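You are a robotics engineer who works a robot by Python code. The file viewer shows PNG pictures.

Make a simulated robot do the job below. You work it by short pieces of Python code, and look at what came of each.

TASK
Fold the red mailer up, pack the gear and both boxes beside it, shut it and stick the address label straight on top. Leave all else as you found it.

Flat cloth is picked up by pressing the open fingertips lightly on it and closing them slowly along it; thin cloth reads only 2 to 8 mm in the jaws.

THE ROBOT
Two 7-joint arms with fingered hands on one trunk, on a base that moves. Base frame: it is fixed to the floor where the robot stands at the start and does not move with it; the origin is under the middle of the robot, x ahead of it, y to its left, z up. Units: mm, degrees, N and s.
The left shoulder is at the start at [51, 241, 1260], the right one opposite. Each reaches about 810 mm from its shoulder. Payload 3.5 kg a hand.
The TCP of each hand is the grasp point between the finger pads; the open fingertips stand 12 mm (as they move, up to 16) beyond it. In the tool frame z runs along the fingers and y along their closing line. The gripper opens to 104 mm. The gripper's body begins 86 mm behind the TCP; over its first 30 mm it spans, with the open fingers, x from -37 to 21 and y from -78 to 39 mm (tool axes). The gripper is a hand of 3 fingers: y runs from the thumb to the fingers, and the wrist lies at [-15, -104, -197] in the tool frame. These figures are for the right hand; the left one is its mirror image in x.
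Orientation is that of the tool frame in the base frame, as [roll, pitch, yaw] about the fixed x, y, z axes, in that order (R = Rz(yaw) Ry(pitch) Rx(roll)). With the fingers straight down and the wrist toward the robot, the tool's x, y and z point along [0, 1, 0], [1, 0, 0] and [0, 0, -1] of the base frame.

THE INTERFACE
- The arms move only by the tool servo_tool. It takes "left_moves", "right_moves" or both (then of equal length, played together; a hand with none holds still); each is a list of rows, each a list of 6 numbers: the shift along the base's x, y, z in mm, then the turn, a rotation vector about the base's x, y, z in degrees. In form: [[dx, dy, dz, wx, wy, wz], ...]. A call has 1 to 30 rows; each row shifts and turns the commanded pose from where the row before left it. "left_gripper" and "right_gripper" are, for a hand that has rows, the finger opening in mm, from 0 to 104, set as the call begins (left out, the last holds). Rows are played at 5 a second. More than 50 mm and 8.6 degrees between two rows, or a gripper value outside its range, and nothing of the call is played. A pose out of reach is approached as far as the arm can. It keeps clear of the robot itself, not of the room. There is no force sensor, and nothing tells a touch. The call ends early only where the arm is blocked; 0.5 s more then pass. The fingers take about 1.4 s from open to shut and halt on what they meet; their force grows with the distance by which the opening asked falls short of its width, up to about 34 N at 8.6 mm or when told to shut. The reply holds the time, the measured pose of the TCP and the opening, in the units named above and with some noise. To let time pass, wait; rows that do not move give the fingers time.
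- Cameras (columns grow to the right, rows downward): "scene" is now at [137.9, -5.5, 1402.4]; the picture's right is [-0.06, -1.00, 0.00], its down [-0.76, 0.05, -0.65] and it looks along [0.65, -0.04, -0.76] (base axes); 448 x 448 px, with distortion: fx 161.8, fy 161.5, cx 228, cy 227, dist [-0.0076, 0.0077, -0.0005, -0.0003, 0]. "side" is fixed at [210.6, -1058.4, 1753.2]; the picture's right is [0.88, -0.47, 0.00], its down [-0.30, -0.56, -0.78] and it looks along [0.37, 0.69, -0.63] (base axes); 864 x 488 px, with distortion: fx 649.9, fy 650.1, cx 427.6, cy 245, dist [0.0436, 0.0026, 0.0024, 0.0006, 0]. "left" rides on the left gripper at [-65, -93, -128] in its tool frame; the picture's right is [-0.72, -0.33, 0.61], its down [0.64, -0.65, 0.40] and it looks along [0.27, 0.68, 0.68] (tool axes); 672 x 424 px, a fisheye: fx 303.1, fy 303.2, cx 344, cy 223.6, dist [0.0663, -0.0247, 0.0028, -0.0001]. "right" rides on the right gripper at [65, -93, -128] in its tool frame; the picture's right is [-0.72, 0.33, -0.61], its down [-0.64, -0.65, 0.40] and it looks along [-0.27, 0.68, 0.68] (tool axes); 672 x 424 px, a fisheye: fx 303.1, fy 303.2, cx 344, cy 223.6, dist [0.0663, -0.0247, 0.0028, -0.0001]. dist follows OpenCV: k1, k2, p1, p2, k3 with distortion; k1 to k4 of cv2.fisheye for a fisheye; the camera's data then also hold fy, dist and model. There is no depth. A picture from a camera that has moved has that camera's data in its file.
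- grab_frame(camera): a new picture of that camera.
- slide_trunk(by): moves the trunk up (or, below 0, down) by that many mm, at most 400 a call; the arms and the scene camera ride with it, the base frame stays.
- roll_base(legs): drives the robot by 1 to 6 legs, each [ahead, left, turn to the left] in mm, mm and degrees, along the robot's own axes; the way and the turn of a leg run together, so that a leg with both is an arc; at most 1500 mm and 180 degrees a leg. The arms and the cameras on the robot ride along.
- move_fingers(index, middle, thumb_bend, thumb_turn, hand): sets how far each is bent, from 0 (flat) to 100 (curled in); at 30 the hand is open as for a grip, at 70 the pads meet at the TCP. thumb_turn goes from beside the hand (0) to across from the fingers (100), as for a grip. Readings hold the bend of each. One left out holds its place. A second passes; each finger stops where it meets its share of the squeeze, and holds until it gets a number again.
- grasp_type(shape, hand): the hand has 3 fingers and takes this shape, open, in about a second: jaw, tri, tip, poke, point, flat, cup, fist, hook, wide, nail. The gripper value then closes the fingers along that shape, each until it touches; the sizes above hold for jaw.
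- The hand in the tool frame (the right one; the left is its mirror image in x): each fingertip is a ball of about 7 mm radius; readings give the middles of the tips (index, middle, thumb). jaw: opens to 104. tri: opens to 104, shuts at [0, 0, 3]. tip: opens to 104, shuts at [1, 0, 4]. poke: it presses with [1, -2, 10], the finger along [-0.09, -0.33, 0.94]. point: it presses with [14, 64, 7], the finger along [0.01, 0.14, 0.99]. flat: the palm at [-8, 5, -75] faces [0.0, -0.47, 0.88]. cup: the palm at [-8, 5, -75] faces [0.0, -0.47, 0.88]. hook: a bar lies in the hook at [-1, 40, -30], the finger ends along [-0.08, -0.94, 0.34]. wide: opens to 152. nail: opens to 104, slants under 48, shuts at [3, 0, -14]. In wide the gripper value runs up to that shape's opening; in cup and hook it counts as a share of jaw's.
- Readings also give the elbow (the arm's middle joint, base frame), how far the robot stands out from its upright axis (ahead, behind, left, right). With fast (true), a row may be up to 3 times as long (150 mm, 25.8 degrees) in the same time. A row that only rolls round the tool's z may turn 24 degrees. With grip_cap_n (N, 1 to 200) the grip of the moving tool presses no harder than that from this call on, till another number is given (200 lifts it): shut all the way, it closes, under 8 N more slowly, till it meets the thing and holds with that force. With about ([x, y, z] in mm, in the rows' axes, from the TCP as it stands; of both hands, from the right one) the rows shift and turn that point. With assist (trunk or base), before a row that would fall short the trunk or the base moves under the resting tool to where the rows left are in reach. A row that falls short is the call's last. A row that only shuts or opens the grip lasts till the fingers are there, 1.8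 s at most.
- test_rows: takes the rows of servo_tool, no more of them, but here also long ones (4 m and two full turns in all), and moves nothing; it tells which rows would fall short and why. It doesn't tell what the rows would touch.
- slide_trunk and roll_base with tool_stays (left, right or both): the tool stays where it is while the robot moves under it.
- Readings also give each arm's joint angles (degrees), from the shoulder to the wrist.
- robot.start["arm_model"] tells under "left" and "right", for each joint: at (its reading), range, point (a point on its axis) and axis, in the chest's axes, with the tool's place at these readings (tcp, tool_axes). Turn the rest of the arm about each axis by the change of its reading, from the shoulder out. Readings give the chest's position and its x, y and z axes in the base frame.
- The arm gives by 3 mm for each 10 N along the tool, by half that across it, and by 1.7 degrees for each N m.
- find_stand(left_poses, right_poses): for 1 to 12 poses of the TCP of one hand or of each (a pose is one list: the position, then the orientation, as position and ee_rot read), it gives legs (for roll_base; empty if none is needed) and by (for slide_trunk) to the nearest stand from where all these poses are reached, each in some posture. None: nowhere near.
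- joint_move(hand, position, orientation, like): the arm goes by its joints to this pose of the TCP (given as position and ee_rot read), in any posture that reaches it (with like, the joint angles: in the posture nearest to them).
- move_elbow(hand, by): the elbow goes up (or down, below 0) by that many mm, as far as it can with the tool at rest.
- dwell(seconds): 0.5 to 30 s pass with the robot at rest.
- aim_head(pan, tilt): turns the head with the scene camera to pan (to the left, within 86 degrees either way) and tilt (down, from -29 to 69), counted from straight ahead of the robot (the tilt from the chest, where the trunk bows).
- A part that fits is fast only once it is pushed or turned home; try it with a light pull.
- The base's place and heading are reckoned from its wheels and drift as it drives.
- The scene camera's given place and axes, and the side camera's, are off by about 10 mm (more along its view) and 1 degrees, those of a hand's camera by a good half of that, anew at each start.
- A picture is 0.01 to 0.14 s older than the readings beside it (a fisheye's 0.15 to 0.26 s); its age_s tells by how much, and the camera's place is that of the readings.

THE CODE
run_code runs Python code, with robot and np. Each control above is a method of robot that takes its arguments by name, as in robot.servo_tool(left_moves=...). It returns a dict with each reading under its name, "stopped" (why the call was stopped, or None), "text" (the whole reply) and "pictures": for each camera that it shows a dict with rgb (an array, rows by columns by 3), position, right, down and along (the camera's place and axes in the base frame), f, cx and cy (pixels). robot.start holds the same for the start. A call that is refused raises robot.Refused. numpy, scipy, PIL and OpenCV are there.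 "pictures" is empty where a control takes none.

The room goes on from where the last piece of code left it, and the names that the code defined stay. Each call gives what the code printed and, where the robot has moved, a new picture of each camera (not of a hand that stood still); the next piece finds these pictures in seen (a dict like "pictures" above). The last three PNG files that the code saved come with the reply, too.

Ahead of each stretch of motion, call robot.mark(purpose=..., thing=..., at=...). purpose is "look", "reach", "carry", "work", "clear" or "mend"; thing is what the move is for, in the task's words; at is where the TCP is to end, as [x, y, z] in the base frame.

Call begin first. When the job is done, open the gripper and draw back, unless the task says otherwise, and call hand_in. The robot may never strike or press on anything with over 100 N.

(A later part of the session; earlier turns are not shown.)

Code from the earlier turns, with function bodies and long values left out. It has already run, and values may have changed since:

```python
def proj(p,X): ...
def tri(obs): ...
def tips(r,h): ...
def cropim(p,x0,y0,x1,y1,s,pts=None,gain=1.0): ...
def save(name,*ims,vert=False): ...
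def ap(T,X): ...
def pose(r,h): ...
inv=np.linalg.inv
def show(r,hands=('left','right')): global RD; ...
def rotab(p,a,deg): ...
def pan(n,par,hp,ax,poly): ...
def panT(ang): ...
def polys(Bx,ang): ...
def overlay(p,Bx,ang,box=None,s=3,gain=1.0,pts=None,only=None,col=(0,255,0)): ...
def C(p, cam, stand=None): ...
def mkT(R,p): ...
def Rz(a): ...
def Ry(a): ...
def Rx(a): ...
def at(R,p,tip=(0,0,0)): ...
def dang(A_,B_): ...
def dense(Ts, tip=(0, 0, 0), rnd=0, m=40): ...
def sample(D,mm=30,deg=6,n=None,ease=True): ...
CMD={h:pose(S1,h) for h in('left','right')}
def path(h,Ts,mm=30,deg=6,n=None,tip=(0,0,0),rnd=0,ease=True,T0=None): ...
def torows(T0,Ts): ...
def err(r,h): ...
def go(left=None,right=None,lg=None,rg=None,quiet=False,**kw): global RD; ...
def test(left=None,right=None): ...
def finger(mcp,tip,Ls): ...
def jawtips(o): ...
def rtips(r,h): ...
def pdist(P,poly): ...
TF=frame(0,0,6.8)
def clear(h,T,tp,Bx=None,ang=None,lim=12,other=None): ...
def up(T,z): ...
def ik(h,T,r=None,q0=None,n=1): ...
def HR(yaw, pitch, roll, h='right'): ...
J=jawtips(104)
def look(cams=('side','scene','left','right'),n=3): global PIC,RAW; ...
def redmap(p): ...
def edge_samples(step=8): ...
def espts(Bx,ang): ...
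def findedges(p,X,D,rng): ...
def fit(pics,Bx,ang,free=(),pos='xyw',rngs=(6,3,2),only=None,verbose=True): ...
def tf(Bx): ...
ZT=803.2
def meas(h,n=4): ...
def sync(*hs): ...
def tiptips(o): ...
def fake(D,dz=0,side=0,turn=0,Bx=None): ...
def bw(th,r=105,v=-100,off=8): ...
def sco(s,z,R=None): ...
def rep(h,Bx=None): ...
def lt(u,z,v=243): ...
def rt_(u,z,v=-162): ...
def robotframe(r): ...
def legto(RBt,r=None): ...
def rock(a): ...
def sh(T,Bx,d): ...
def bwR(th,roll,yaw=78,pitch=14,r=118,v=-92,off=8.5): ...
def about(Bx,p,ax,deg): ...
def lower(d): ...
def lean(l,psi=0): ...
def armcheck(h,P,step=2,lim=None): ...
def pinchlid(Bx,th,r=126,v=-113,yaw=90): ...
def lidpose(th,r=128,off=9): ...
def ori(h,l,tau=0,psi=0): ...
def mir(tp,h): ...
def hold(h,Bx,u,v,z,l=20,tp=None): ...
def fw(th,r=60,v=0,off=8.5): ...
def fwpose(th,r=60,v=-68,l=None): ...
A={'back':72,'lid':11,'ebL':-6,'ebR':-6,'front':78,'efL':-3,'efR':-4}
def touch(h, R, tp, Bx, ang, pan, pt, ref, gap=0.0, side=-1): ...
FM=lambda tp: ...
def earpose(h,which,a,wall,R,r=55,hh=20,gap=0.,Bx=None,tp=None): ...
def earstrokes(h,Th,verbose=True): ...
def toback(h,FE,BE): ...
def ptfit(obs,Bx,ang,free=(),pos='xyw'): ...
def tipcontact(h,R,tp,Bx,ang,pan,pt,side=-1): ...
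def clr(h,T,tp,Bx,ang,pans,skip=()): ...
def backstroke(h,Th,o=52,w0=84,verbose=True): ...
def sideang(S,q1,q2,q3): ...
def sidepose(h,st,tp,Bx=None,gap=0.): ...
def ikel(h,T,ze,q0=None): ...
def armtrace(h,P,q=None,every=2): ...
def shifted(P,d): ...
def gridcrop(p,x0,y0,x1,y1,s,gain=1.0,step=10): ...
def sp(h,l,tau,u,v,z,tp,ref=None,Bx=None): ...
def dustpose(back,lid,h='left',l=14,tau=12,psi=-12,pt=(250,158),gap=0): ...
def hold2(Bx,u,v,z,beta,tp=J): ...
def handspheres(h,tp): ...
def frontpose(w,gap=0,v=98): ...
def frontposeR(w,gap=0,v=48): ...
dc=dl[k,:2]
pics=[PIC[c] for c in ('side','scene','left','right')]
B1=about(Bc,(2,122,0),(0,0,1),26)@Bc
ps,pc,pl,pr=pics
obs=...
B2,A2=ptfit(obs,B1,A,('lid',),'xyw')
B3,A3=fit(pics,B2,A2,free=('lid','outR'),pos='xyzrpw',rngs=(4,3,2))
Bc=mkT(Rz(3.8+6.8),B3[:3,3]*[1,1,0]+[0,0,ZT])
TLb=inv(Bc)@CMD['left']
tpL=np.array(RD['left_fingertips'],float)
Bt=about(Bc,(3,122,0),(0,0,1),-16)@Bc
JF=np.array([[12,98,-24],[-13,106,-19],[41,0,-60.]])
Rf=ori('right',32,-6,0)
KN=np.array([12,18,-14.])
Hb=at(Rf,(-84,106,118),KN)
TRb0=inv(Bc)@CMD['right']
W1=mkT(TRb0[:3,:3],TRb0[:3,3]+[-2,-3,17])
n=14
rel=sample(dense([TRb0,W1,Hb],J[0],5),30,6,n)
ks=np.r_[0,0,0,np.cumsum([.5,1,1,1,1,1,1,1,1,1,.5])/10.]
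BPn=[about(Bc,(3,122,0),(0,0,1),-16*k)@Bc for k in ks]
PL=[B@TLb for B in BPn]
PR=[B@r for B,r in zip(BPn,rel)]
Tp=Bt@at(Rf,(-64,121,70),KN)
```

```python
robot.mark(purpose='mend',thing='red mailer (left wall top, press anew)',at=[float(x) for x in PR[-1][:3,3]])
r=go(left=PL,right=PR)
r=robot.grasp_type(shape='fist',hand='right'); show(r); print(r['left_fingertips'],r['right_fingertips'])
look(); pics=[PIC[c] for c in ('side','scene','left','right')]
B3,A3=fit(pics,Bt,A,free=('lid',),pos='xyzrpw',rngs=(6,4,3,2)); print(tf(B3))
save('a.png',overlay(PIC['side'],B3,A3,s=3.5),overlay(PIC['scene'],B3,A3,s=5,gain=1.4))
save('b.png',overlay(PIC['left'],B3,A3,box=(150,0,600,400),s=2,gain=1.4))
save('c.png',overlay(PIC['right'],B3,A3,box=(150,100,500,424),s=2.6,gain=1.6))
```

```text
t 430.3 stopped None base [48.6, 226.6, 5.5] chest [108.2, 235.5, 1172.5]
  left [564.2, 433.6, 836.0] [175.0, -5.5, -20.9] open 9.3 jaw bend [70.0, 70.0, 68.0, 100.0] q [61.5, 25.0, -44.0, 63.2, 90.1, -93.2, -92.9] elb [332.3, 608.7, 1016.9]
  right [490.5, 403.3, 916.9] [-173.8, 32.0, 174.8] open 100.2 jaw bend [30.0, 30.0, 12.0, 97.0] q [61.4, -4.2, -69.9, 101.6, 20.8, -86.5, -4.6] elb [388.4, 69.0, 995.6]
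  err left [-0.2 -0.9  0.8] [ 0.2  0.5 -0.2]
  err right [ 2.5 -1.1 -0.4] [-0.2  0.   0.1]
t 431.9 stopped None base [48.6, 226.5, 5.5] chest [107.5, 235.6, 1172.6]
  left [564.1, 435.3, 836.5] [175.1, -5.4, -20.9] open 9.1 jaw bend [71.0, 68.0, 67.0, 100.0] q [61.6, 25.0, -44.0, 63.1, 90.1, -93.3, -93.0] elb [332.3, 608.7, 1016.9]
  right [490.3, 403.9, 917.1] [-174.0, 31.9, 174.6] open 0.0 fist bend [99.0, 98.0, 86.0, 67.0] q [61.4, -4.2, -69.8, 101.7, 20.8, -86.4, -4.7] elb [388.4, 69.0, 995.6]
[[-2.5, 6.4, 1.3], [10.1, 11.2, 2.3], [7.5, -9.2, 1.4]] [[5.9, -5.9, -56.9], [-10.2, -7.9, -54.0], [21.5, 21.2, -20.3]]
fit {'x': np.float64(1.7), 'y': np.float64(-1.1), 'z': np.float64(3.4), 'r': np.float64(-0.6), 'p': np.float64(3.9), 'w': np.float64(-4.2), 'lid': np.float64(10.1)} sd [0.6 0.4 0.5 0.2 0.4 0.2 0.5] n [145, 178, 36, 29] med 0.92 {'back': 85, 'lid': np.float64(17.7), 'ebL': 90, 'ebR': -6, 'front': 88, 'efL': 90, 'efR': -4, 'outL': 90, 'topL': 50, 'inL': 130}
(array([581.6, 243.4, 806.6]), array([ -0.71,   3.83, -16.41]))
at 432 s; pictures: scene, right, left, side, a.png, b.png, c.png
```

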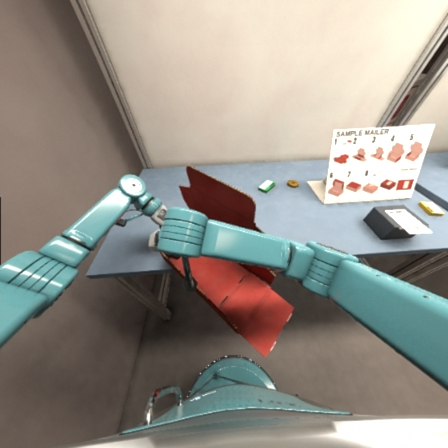

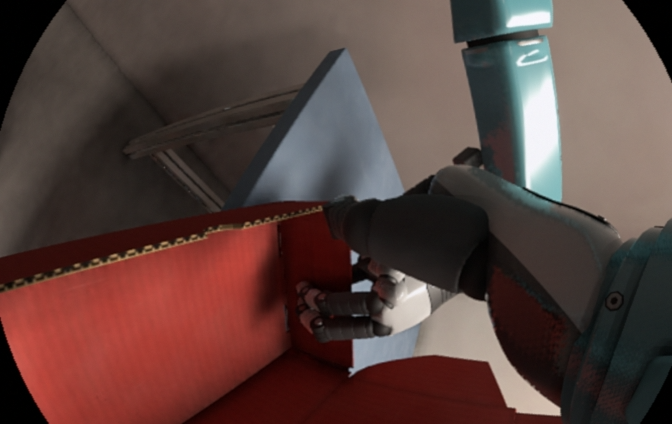

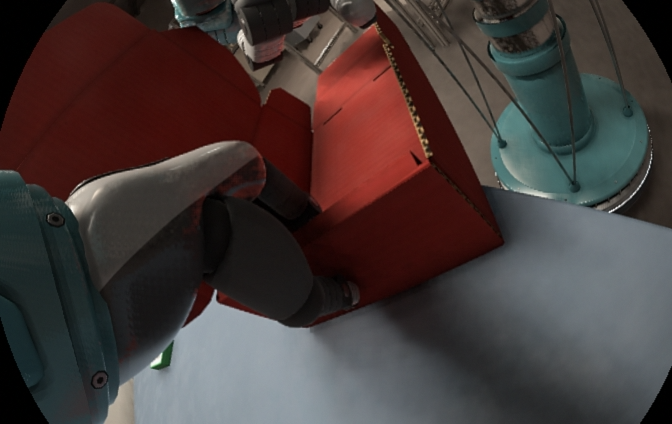

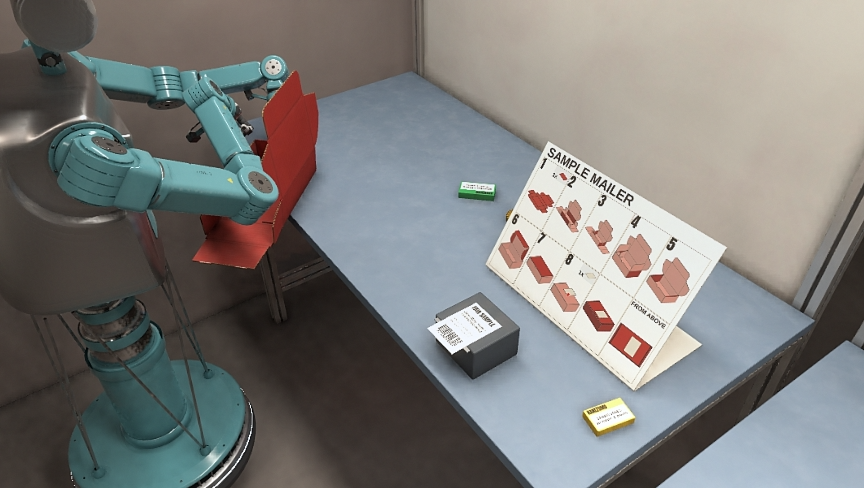

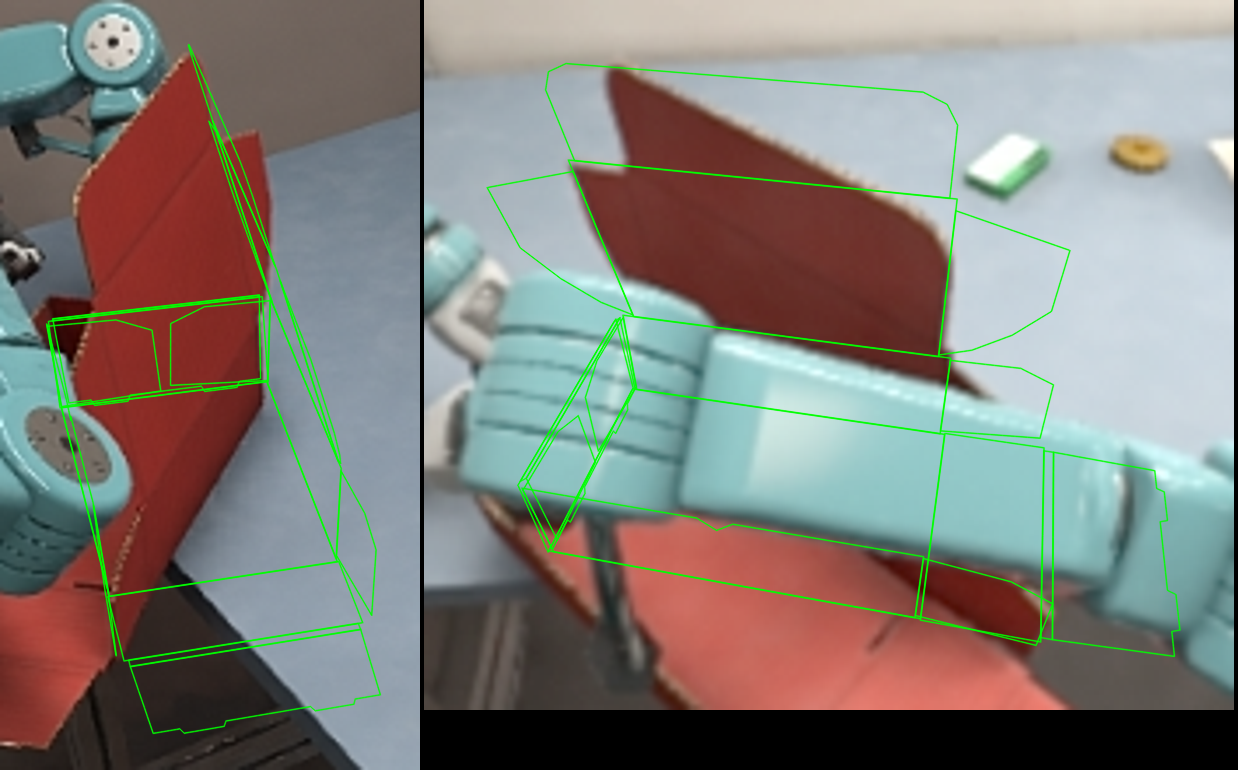

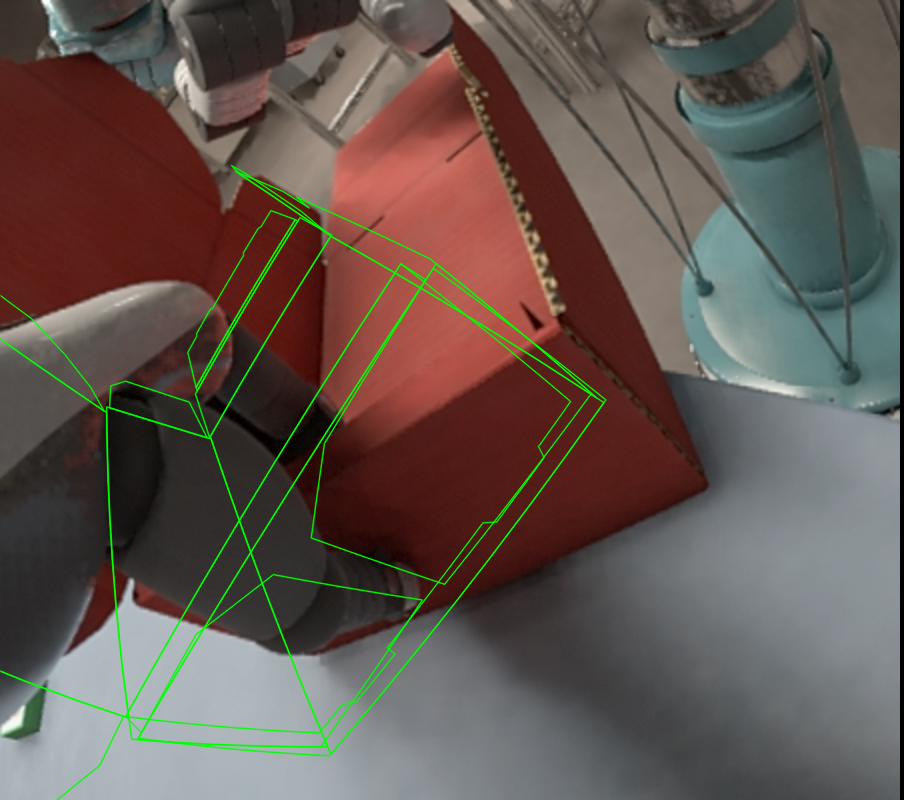

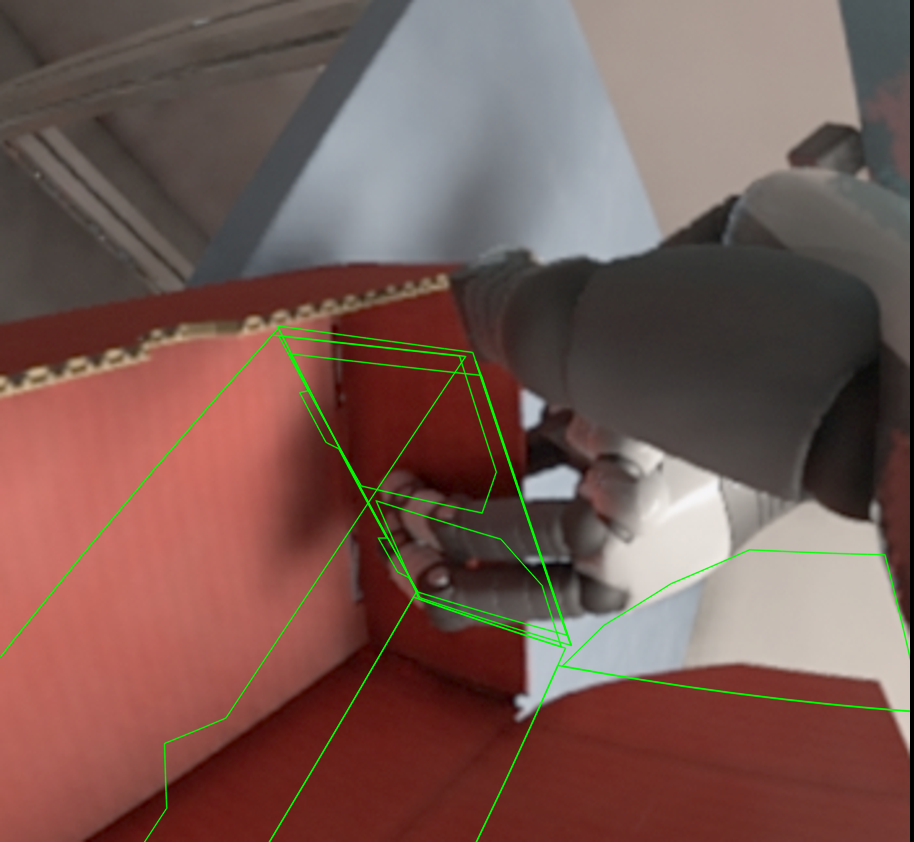

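```python
save('a.png',gridcrop(PIC['scene'],145,155,315,365,4.5,gain=1.4),gridcrop(PIC['side'],180,55,330,280,4.2,gain=1.4))
save('b.png',gridcrop(PIC['left'],190,0,520,260,3,gain=1.6))
```

```text
at 432 s; pictures: a.png, b.png
```

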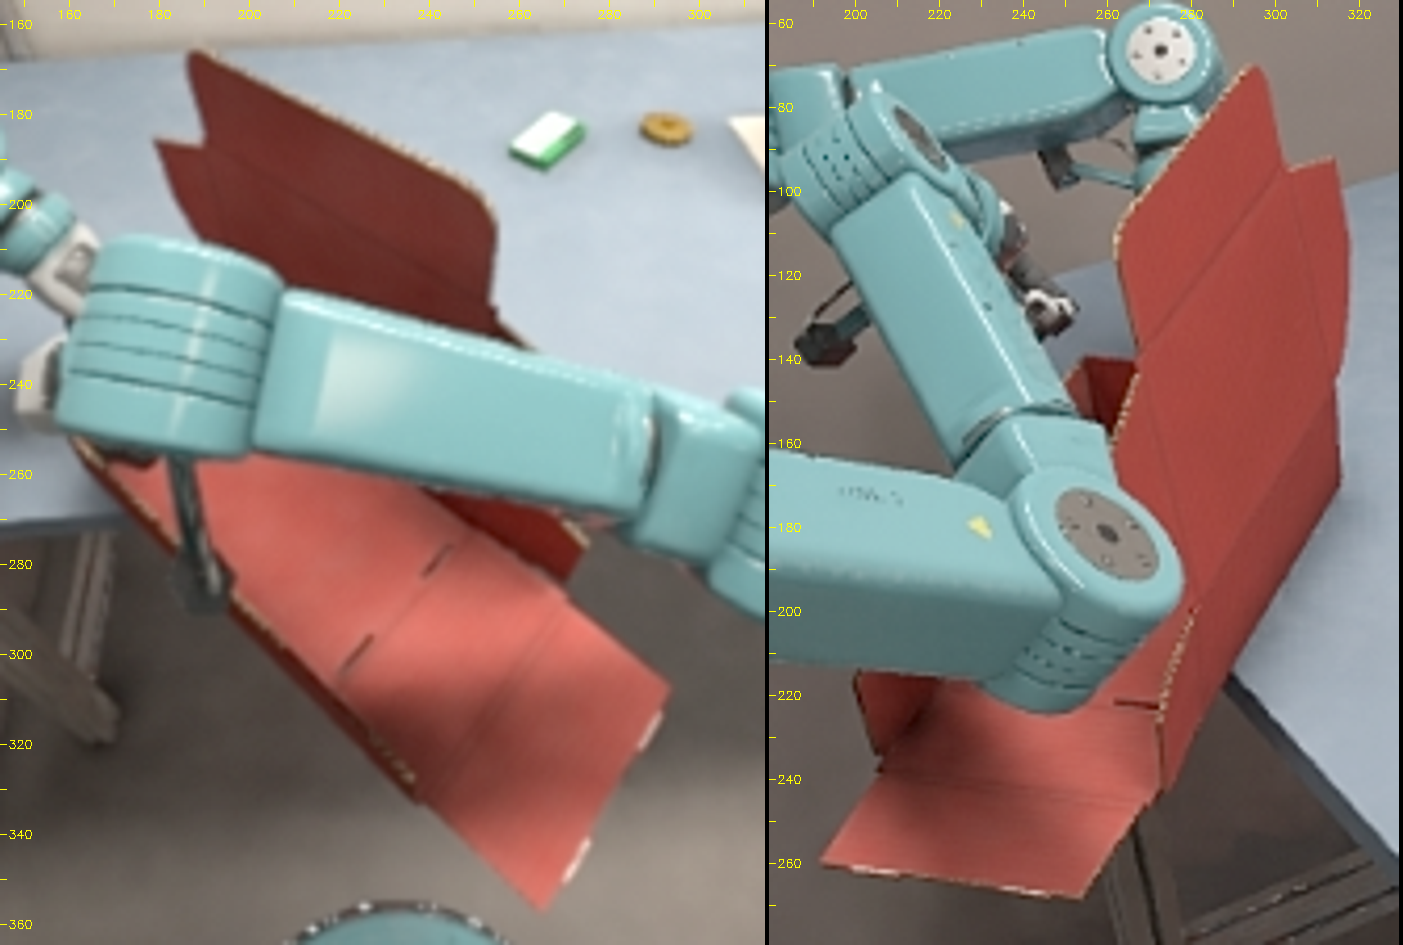

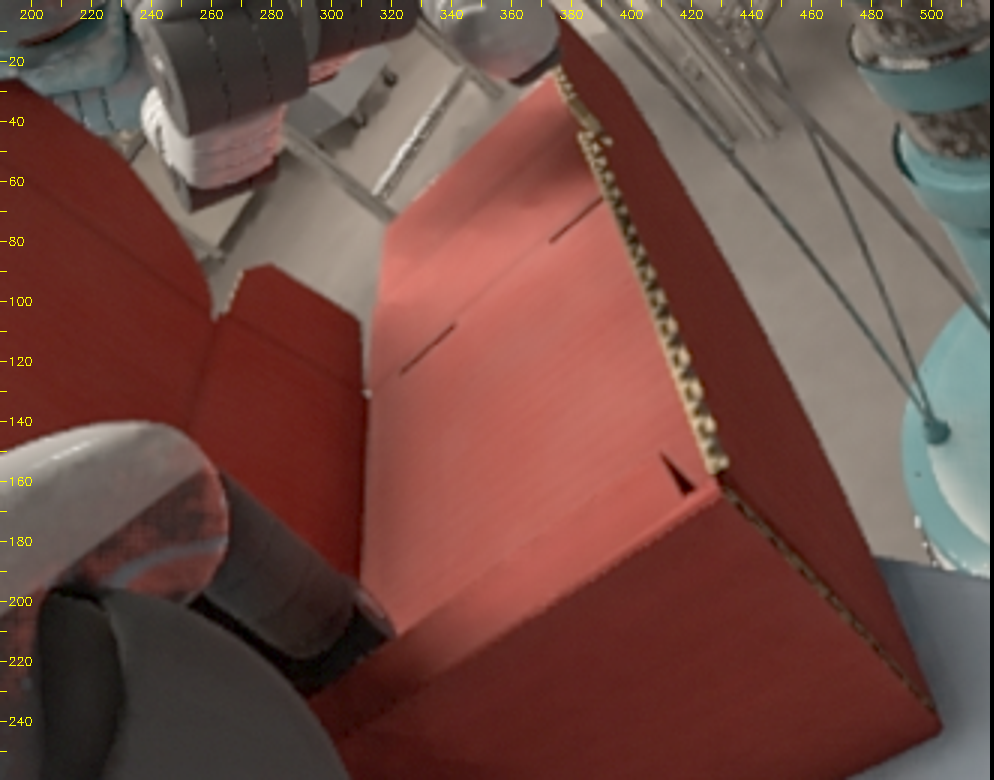

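```python
ps,pc,pl,pr=pics
obs=[(pc,'inR',(72.5,-279),(293.6,307)),(pc,'inR',(-72.5,-279),(265,357)),(pc,'dustL',dc,(178.5,186)),(ps,'inR',(72.5,-279),(253.8,268.3)),(ps,'inR',(-72.5,-279),(191.5,259.8)),(ps,'dustL',dc,(314,92)),(pl,'outL',(-79,126,-2),(503.5,243)),(pl,'outL',(-79,200,-2),(430,164))]
B2,A2=ptfit(obs,about(Bt,(3,122,0),(0,0,1),-30)@Bt,A,('lid','outR'),'xyzrpw')
B3,A3=fit(pics,B2,A2,free=('lid','outR'),pos='xyzrpw',rngs=(3,2)); print(tf(B3))
save('a.png',overlay(PIC['side'],B3,A3,s=3.5),overlay(PIC['scene'],B3,A3,s=4,gain=1.4))
save('b.png',overlay(PIC['left'],B3,A3,box=(150,0,600,400),s=2,gain=1.4))
save('c.png',overlay(PIC['right'],B3,A3,box=(150,100,500,424),s=2.6,gain=1.6))
print(ap(inv(B3),tips(RD,'right')).round(1),ap(inv(B3),tips(RD,'left')).round(1))
print(ap(inv(TF)@B3,np.array([[-78,126,-2],[78,126,-2],[-78,-126,-2],[78,-126,-2.]])).round(1))
```

```text
ptfit (array([522.1, 281.1, 806.1]), array([  0.32,   0.22, -45.24])) {'back': 85.0, 'lid': 3.4, 'ebL': 90.0, 'ebR': -6.0, 'front': 88.0, 'efL': 90.0, 'efR': -4.0, 'outL': 90.0, 'topL': 50.0, 'inL': 130.0, 'outR': 0.9} res [0.8 1.  1.8 0.9 1.5 0.8 0.4 0.3]
fit {'x': np.float64(0.3), 'y': np.float64(-0.9), 'z': np.float64(-2.5), 'r': np.float64(-0.6), 'p': np.float64(0.7), 'w': np.float64(-0.5), 'lid': np.float64(4.5), 'outR': np.float64(-1.4)} sd [0.1 0.3 0.4 0.2 0.2 0.1 0.3 0.5] n [250, 215, 109, 109] med 0.74 {'back': 85, 'lid': np.float64(7.9), 'ebL': 90, 'ebR': -6, 'front': 88, 'efL': 90, 'efR': -4, 'outL': 90, 'topL': 50, 'inL': 130, 'outR': np.float64(-0.5)}
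(array([521.7, 280.3, 803.6]), array([ -0.29,   0.96, -45.71]))
[[-67.8  32.9 158. ]
 [-54.1  39.3 164.5]
 [-73.7  56.5 116.4]] [[  1.1 116.8  32.5]
 [ 14.6 116.   33.3]
 [  5.9 134.7  32.2]]
[[557.4 424.2 802.3]
 [666.3 312.5 799.7]
 [377.  248.2 803.6]
 [485.9 136.5 801. ]]
at 432 s; pictures: a.png, b.png, c.png
```

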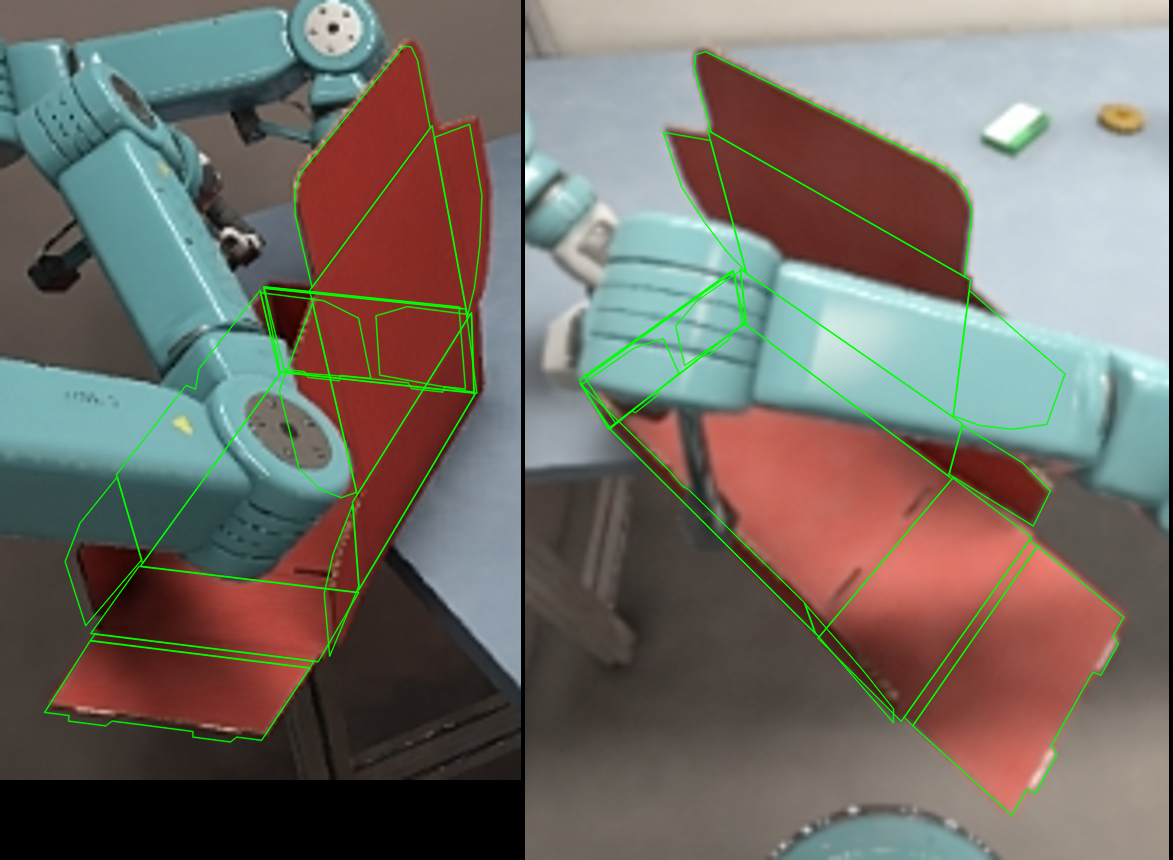

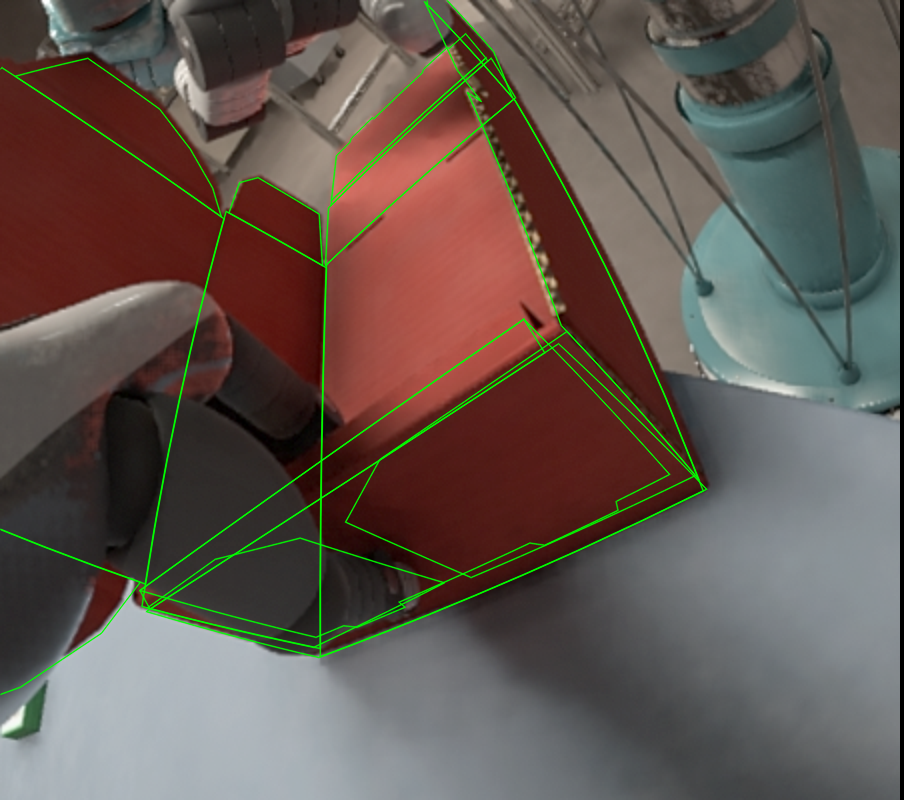

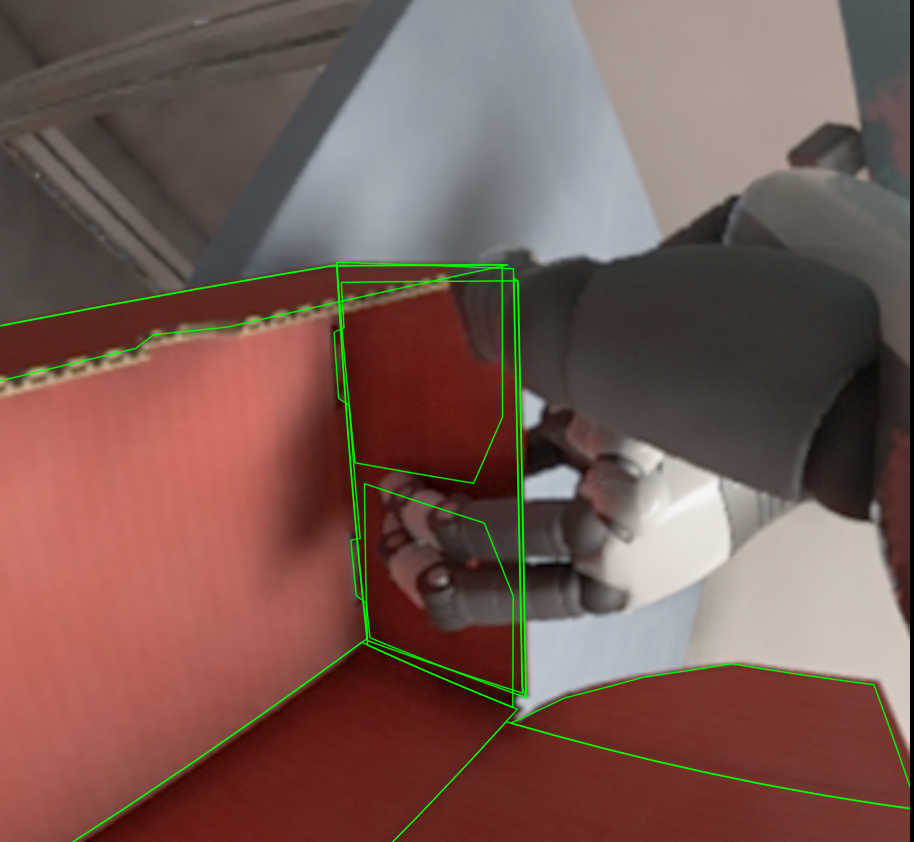

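```python
look(n=5); pics=[PIC[c] for c in ('side','scene','left','right')]; ps,pc,pl,pr=pics
save('a.png',gridcrop(pr,260,180,460,380,5,gain=2.0))
Tr=pose(RD,'right')
g=np.array([[x,y,z] for x in (12,) for y in (-20,0,20,40) for z in (-60,-40,-20)],float)
save('b.png',cropim(ps,215,100,265,150,14,tips(RD,'right'),1.5),cropim(pl,200,0,400,100,3.5,tips(RD,'right'),1.5))
```

```text
at 432 s; pictures: a.png, b.png
```

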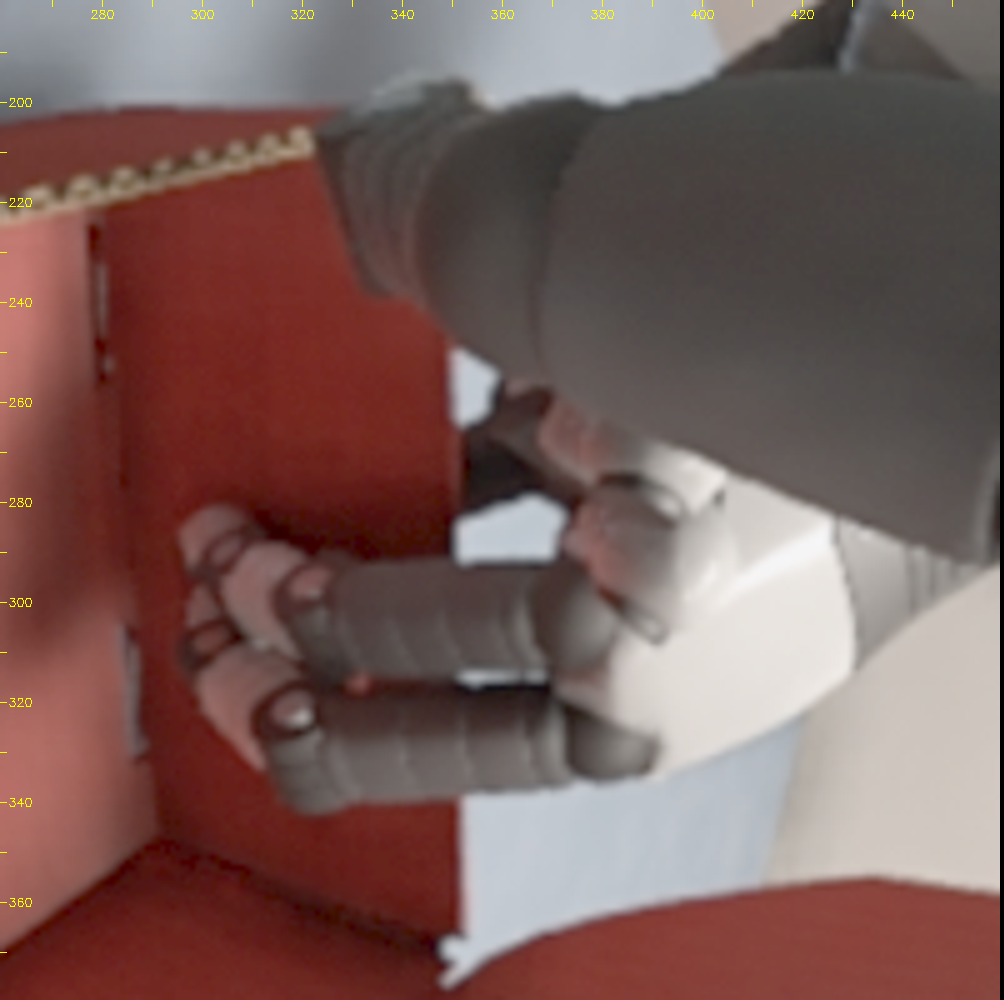

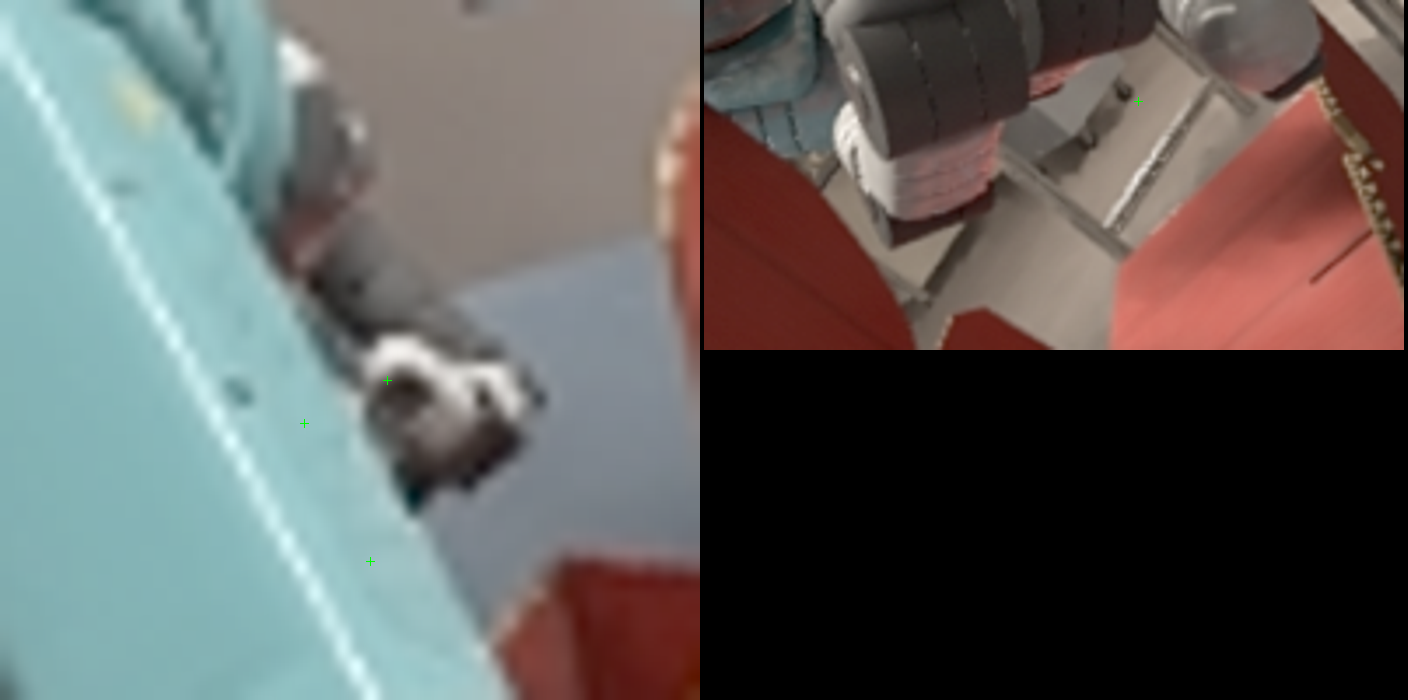

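```python
Bc=mkT(Rz(-45.7+6.8),B3[:3,3]*[1,1,0]+[0,0,ZT])
FI=np.array(RD['right_fingertips'],float); TH=np.array([21,11,-24.5]); tpL=np.array(RD['left_fingertips'],float)
TLb=inv(Bc)@CMD['left']; print(TLb[:3,3])
pv=(5,123,0)
Bt=about(Bc,pv,(0,0,1),32)@Bc; print(tf(Bt))
for l in (22,30):
  for tau in (12,20):
    Rf=ori('right',l,tau,0); T=Bt@at(Rf,(-62,121,83),TH)
    print(l,tau,(Rf@np.array([.07,.92,.39])).round(2),clear('right',T,FI,Bt,{**A,'topL':90,'inL':90},lim=14,other=(Bt@TLb,tpL)),ik('right',T)[0].round())
Rf=ori('right',26,16,0); Hv=Bt@at(Rf,(-64,121,104),TH)
n=16; w=np.r_[.3,.6,np.ones(n-6),.8,.6,.4,.2]; ks=np.cumsum(w)/w.sum()
BPn=[about(Bc,pv,(0,0,1),32*k)@Bc for k in ks]
PL=[up(B@TLb,-min(2.5,1.3*(i+1))) for i,B in enumerate(BPn)]
PR=path('right',[Hv],n=n,tip=TH)
for i,(B,a,b) in enumerate(zip(BPn,PL,PR)):
    if i%3==0: print(i,tf(B)[1][2],ap(inv(B)@b,TH[None]).round().tolist(),clear('right',b,FI,B,A,lim=14,other=(a,tpL)))
armcheck('left',PL); armtrace('right',PR+[up(Hv,-30)],every=4)
print(robot.test_rows(left_moves=torows(CMD['left'],PL))['text'][:100],robot.test_rows(right_moves=torows(CMD['right'],PR))['text'][:100])
```

```text
[  2.73970026 123.41008767  32.        ]
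(array([579.2, 244.4, 803.2]), array([  0. ,   0. , -13.7]))
22 12 [ 0.01  0.98 -0.2 ] {'front': (13, 'thumb3'), 'efL': (3, 'thumb3'), 'outL': (0, 'thumb3'), 'topL': (0, 'thumb3'), 'inL': (1, 'thumb3'), 'hand': (-22, 'middle1/palm')} [ 55.   2. -63.  90.  33. -56. -16.]
22 20 [-0.05  1.   -0.07] {'front': (13, 'thumb3'), 'efL': (3, 'thumb3'), 'outL': (1, 'thumb3'), 'topL': (1, 'thumb3'), 'inL': (1, 'thumb3'), 'hand': (-21, 'middle1/palm')} [ 53.   5. -64.  91.  38. -46. -21.]
30 12 [ 0.03  0.98 -0.2 ] {'front': (13, 'thumb3'), 'efL': (3, 'thumb3'), 'outL': (0, 'thumb3'), 'topL': (0, 'thumb3'), 'inL': (1, 'thumb3'), 'hand': (-18, 'middle1/palm')} [ 55.   3. -68.  94.  25. -55. -13.]
30 20 [-0.03  1.   -0.08] {'front': (13, 'thumb3'), 'efL': (4, 'thumb3'), 'outL': (1, 'thumb3'), 'topL': (1, 'thumb3'), 'inL': (1, 'thumb3'), 'hand': (-17, 'middle1/palm')} [ 54.   6. -68.  94.  29. -44. -17.]
0 -44.96 [[-71.0, 49.0, 122.0]] {}
3 -38.51 [[-74.0, 65.0, 118.0]] {}
6 -31.06 [[-75.0, 82.0, 115.0]] {'hand': (6, 'middle1/palm')}
9 -23.62 [[-74.0, 99.0, 111.0]] {'hand': (-5, 'middle1/palm')}
12 -16.68 [[-69.0, 113.0, 107.0]] {'hand': (-17, 'middle1/palm')}
15 -13.7 [[-64.0, 121.0, 104.0]] {'hand': (-25, 'middle1/palm')}
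left elbow l 566.0 608.0 elbow z min 984.0 f there 349.0 wrist l 475.0 485.0 z min 1021.0 ik err 0.0 q [ 49.  34. -38.  87.  80. -73. -58.]
0 elb [392.  23. 995.] wr [ 422.  280. 1099.] q [ 61.  -4. -70. 101.  21. -85.  -5.] 0.0
4 elb [388.   8. 986.] wr [ 438.  265. 1086.] q [ 59.  -1. -68. 101.  23. -77.  -7.] 0.0
8 elb [383.  -4. 979.] wr [ 455.  250. 1071.] q [ 58.   1. -66.  99.  25. -68. -10.] 0.0
12 elb [379. -14. 973.] wr [ 472.  237. 1055.] q [ 56.   3. -65.  97.  29. -59. -13.] 0.0
16 elb [367. -20. 960.] wr [ 483.  229. 1014.] q [ 53.   4. -66.  92.  30. -49. -17.] 0.0
every row is in reach
left fingertips at the last pose, as now bent (base frame): [[562.0, 426.0, 83 every row is in reach
right fingertips at the last pose, as now bent (base frame): [[498.0, 413.0, 9
at 432 s; pictures: scene, side
```

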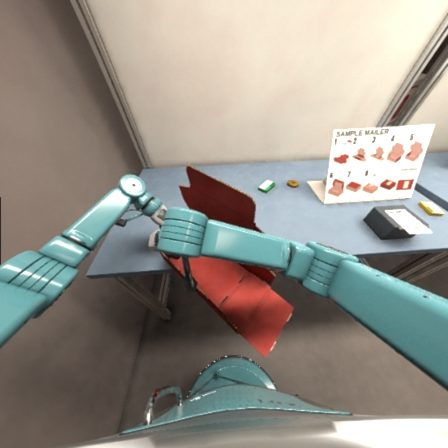

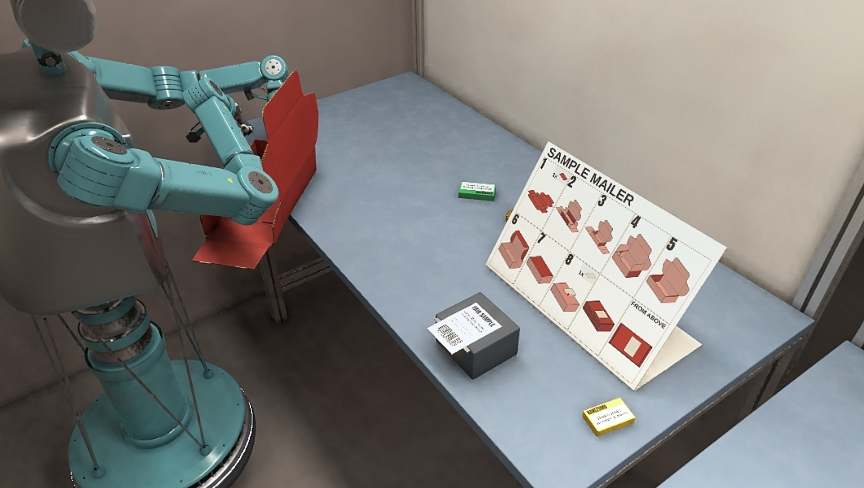

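```python
res=[]
for l in (30,40,50,60):
  for tau in (8,16,24):
    for psi in (-15,0,15,30):
      Rf=ori('right',l,tau,psi); d=Rf@np.array([.07,.92,.39]); sl=np.degrees(np.arctan2(d[2],d[1]))
      T=Bt@at(Rf,(-66,121,83),TH); c=clear('right',T,FI,Bt,{**A,'topL':90,'inL':90},lim=40,other=(Bt@TLb,tpL))
      c2=clear('right',up(T,14),FI,Bt,{**A,'topL':90,'inL':90},lim=40,other=(Bt@TLb,tpL))
      if abs(sl)<13: res.append((min(c['hand'][0],c2['hand'][0]),l,tau,psi,round(sl),{k:v for k,v in c.items() if k in('front','lid','back','hand','efR','dustR','table')}))
for x in sorted(res,key=lambda x:-x[0])[:14]: print(x)
```

```text
(-2, 60, 24, 15, -3, {'front': (-4, 'cam'), 'hand': (-1, 'middle2/palm')})
(-3, 60, 8, 30, -12, {'front': (3, 'cam'), 'hand': (-2, 'middle2/palm')})
(-3, 60, 16, 15, -7, {'front': (9, 'thumb3'), 'hand': (0, 'middle2/palm')})
(-4, 60, 24, 0, -3, {'front': (10, 'thumb3'), 'hand': (-1, 'middle1/palm')})
(-5, 60, 8, 15, -11, {'front': (9, 'thumb3'), 'hand': (-1, 'middle1/palm')})
(-5, 60, 16, 30, -8, {'front': (-9, 'cam'), 'hand': (-4, 'middle2/palm')})
(-6, 60, 16, 0, -7, {'front': (10, 'thumb3'), 'hand': (-3, 'middle1/palm')})
(-6, 60, 24, -15, -3, {'front': (9, 'thumb2'), 'hand': (-3, 'middle1/palm')})
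(-7, 60, 24, 30, -4, {'front': (4, 'cam'), 'hand': (-6, 'middle2/palm')})
(-8, 50, 24, 15, -3, {'front': (1, 'cam'), 'hand': (-6, 'middle2/palm')})
(-8, 60, 8, 0, -11, {'front': (10, 'thumb2'), 'hand': (-4, 'middle1/palm')})
(-8, 60, 16, -15, -7, {'front': (8, 'thumb2'), 'hand': (-5, 'middle1/palm')})
(-9, 50, 16, 15, -8, {'front': (9, 'thumb3'), 'hand': (-5, 'middle2/palm')})
(-10, 50, 16, 30, -8, {'front': (6, 'cam'), 'hand': (-8, 'middle2/palm')})
at 432 s; pictures: none, as the robot has not moved
```

```python
t=robot.test_rows(right_moves=[[0,0,0,0,0,0]])['text']; print(t)
print(tips(RD,'right').round(1))
Tr=pose(RD,'right')
print(proj(pr,tips(RD,'right')).round(1),proj(pl,tips(RD,'right')).round(1))
X,e=tri([(pl,(358,6)),(pr,(340,205))]); print(ap(inv(Tr),X[None]).round(1),e)
X,e=tri([(pl,(265,15)),(ps,(250.5,129))]); print('middle PIP',ap(inv(Tr),X[None]).round(1),e)
```

```text
every row is in reach
right fingertips at the last pose, as now bent (base frame): [[454.0, 407.0, 963.0], [468.0, 404.0, 969.0], [464.0, 429.0, 921.0]]
[[455.2 407.3 962.5]
 [470.  403.6 968.8]
 [464.9 429.6 921. ]]
[[413.8 259.4]
 [430.3 285.8]
 [354.3 228.8]] [[252.7 -25.2]
 [223.1  -8.6]
 [323.6  28.6]]
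[[ 38.7  23.  -25.8]] [1.8064108442292226, 1.8064108442292381]
middle PIP [[ -9.   28.7 -28.6]] [7.399624318985198, 7.399624318985097]
at 432 s; pictures: scene, side
```

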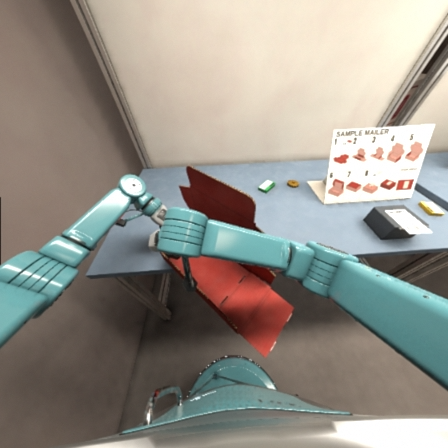

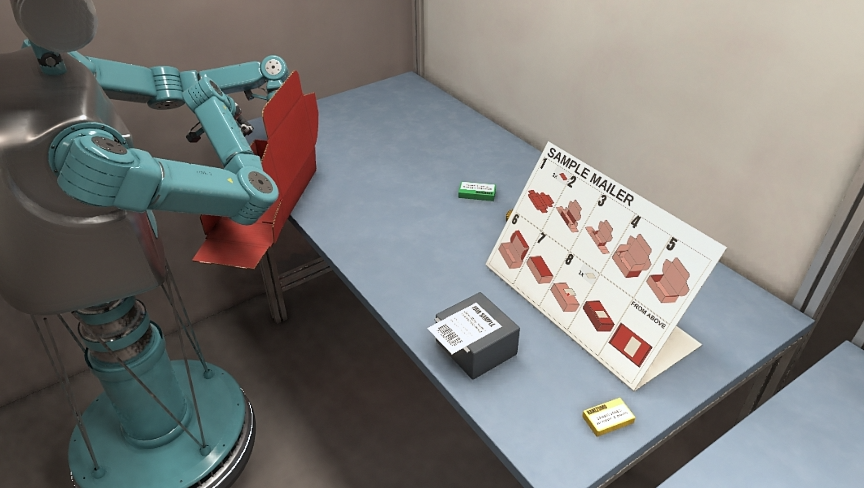

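```python
Rf=ori('right',48,16,8); Hv=Bt@at(Rf,(-86,114,104),TH)
PR=path('right',[Hv],n=n,tip=TH)
ok=True
for i,(B,a,b) in enumerate(zip(BPn,PL,PR)):
    c=clear('right',b,FI,B,A,lim=14,other=(a,tpL))
    if i%3==0: print(i,tf(B)[1][2],ap(inv(B)@b,TH[None]).round().tolist(),c)
    if c and min(v[0] for v in c.values())<0: ok=False
armtrace('right',PR,every=5)
t=robot.test_rows(right_moves=torows(CMD['right'],PR))['text']; print(t[:60],ok)
if ok and t.startswith('every'):
    robot.mark(purpose='mend',thing='red mailer (turn it back onto the table)',at=[float(x) for x in PL[-1][:3,3]])
    r=go(left=PL+[PL[-1]]*2,right=PR); print(r['left_fingertips'],r['right_fingertips'])
    look(); pics=[PIC[c] for c in ('side','scene','left','right')]
    B3,A3=fit(pics,Bt,A,free=('lid',),pos='xyzrpw',rngs=(6,4,3,2)); print(tf(B3))
    save('a.png',overlay(PIC['side'],B3,A3,s=3.5),overlay(PIC['scene'],B3,A3,s=5,gain=1.4))
    save('b.png',overlay(PIC['left'],B3,A3,box=(150,0,600,400),s=2,gain=1.4))
    save('c.png',overlay(PIC['right'],B3,A3,box=(150,100,500,424),s=2.6,gain=1.6))
```

```text
0 -44.96 [[-71.0, 48.0, 122.0]] {}
3 -38.51 [[-78.0, 61.0, 118.0]] {}
6 -31.06 [[-84.0, 77.0, 115.0]] {}
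9 -23.62 [[-87.0, 92.0, 111.0]] {}
12 -16.68 [[-87.0, 107.0, 107.0]] {'hand': (12, 'middle1/palm')}
15 -13.7 [[-86.0, 114.0, 104.0]] {'hand': (9, 'middle1/palm')}
0 elb [392.  22. 994.] wr [ 420.  280. 1098.] q [ 61.  -4. -70. 102.  20. -85.  -5.] 0.0
5 elb [387.  -3. 984.] wr [ 419.  260. 1075.] q [ 59.   1. -72. 105.  18. -73.  -9.] 0.0
10 elb [381. -26. 976.] wr [ 424.  241. 1049.] q [ 58.   5. -73. 105.  16. -60. -13.] 0.0
15 elb [376. -44. 971.] wr [ 432.  225. 1024.] q [ 56.   9. -75. 104.  14. -47. -16.] 0.0
every row is in reach
right fingertips at the last pose, as  True
t 435.9 stopped None base [48.6, 226.5, 5.5] chest [108.9, 236.5, 1173.1]
  left [563.4, 433.0, 834.9] [174.6, -5.9, 11.0] open 7.0 jaw bend [67.0, 71.0, 69.0, 98.0] q [48.9, 33.7, -38.2, 87.2, 80.2, -73.2, -58.2] elb [279.2, 644.1, 982.2]
  right [508.4, 432.1, 904.5] [164.7, 48.0, -178.3] open 0.0 fist bend [100.0, 100.0, 86.0, 85.0] q [58.8, 9.2, -77.3, 104.4, 13.8, -47.0, -13.3] elb [388.2, -1.8, 977.4]
  err left [-0.3 -0.4  2.2] [-0.4  0.  -0.4]
  err right [ 0.   0.5 -0.5] [-0.5 -0.   0.1]
[[-6.6, 12.4, 3.7], [10.4, 4.7, 0.0], [-7.5, -6.0, 2.4]] [[4.1, -5.5, -57.2], [-9.6, -7.4, -56.7], [20.3, 17.6, -20.1]]
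fit {'x': np.float64(5.9), 'y': np.float64(-6.7), 'z': np.float64(-7.7), 'r': np.float64(0.2), 'p': np.float64(-2.7), 'w': np.float64(2.2), 'lid': np.float64(-3.7)} sd [0.7 0.5 0.8 0.3 0.5 0.2 0.9] n [31, 123, 54, 6] med 0.63 {'back': 85, 'lid': np.float64(3.9), 'ebL': 90, 'ebR': -6, 'front': 88, 'efL': 90, 'efR': -4, 'outL': 90, 'topL': 50, 'inL': 130}
(array([583.4, 236.4, 795.5]), array([  0.19,  -2.7 , -11.53]))
at 436 s; pictures: scene, right, left, side, a.png, b.png, c.png
```

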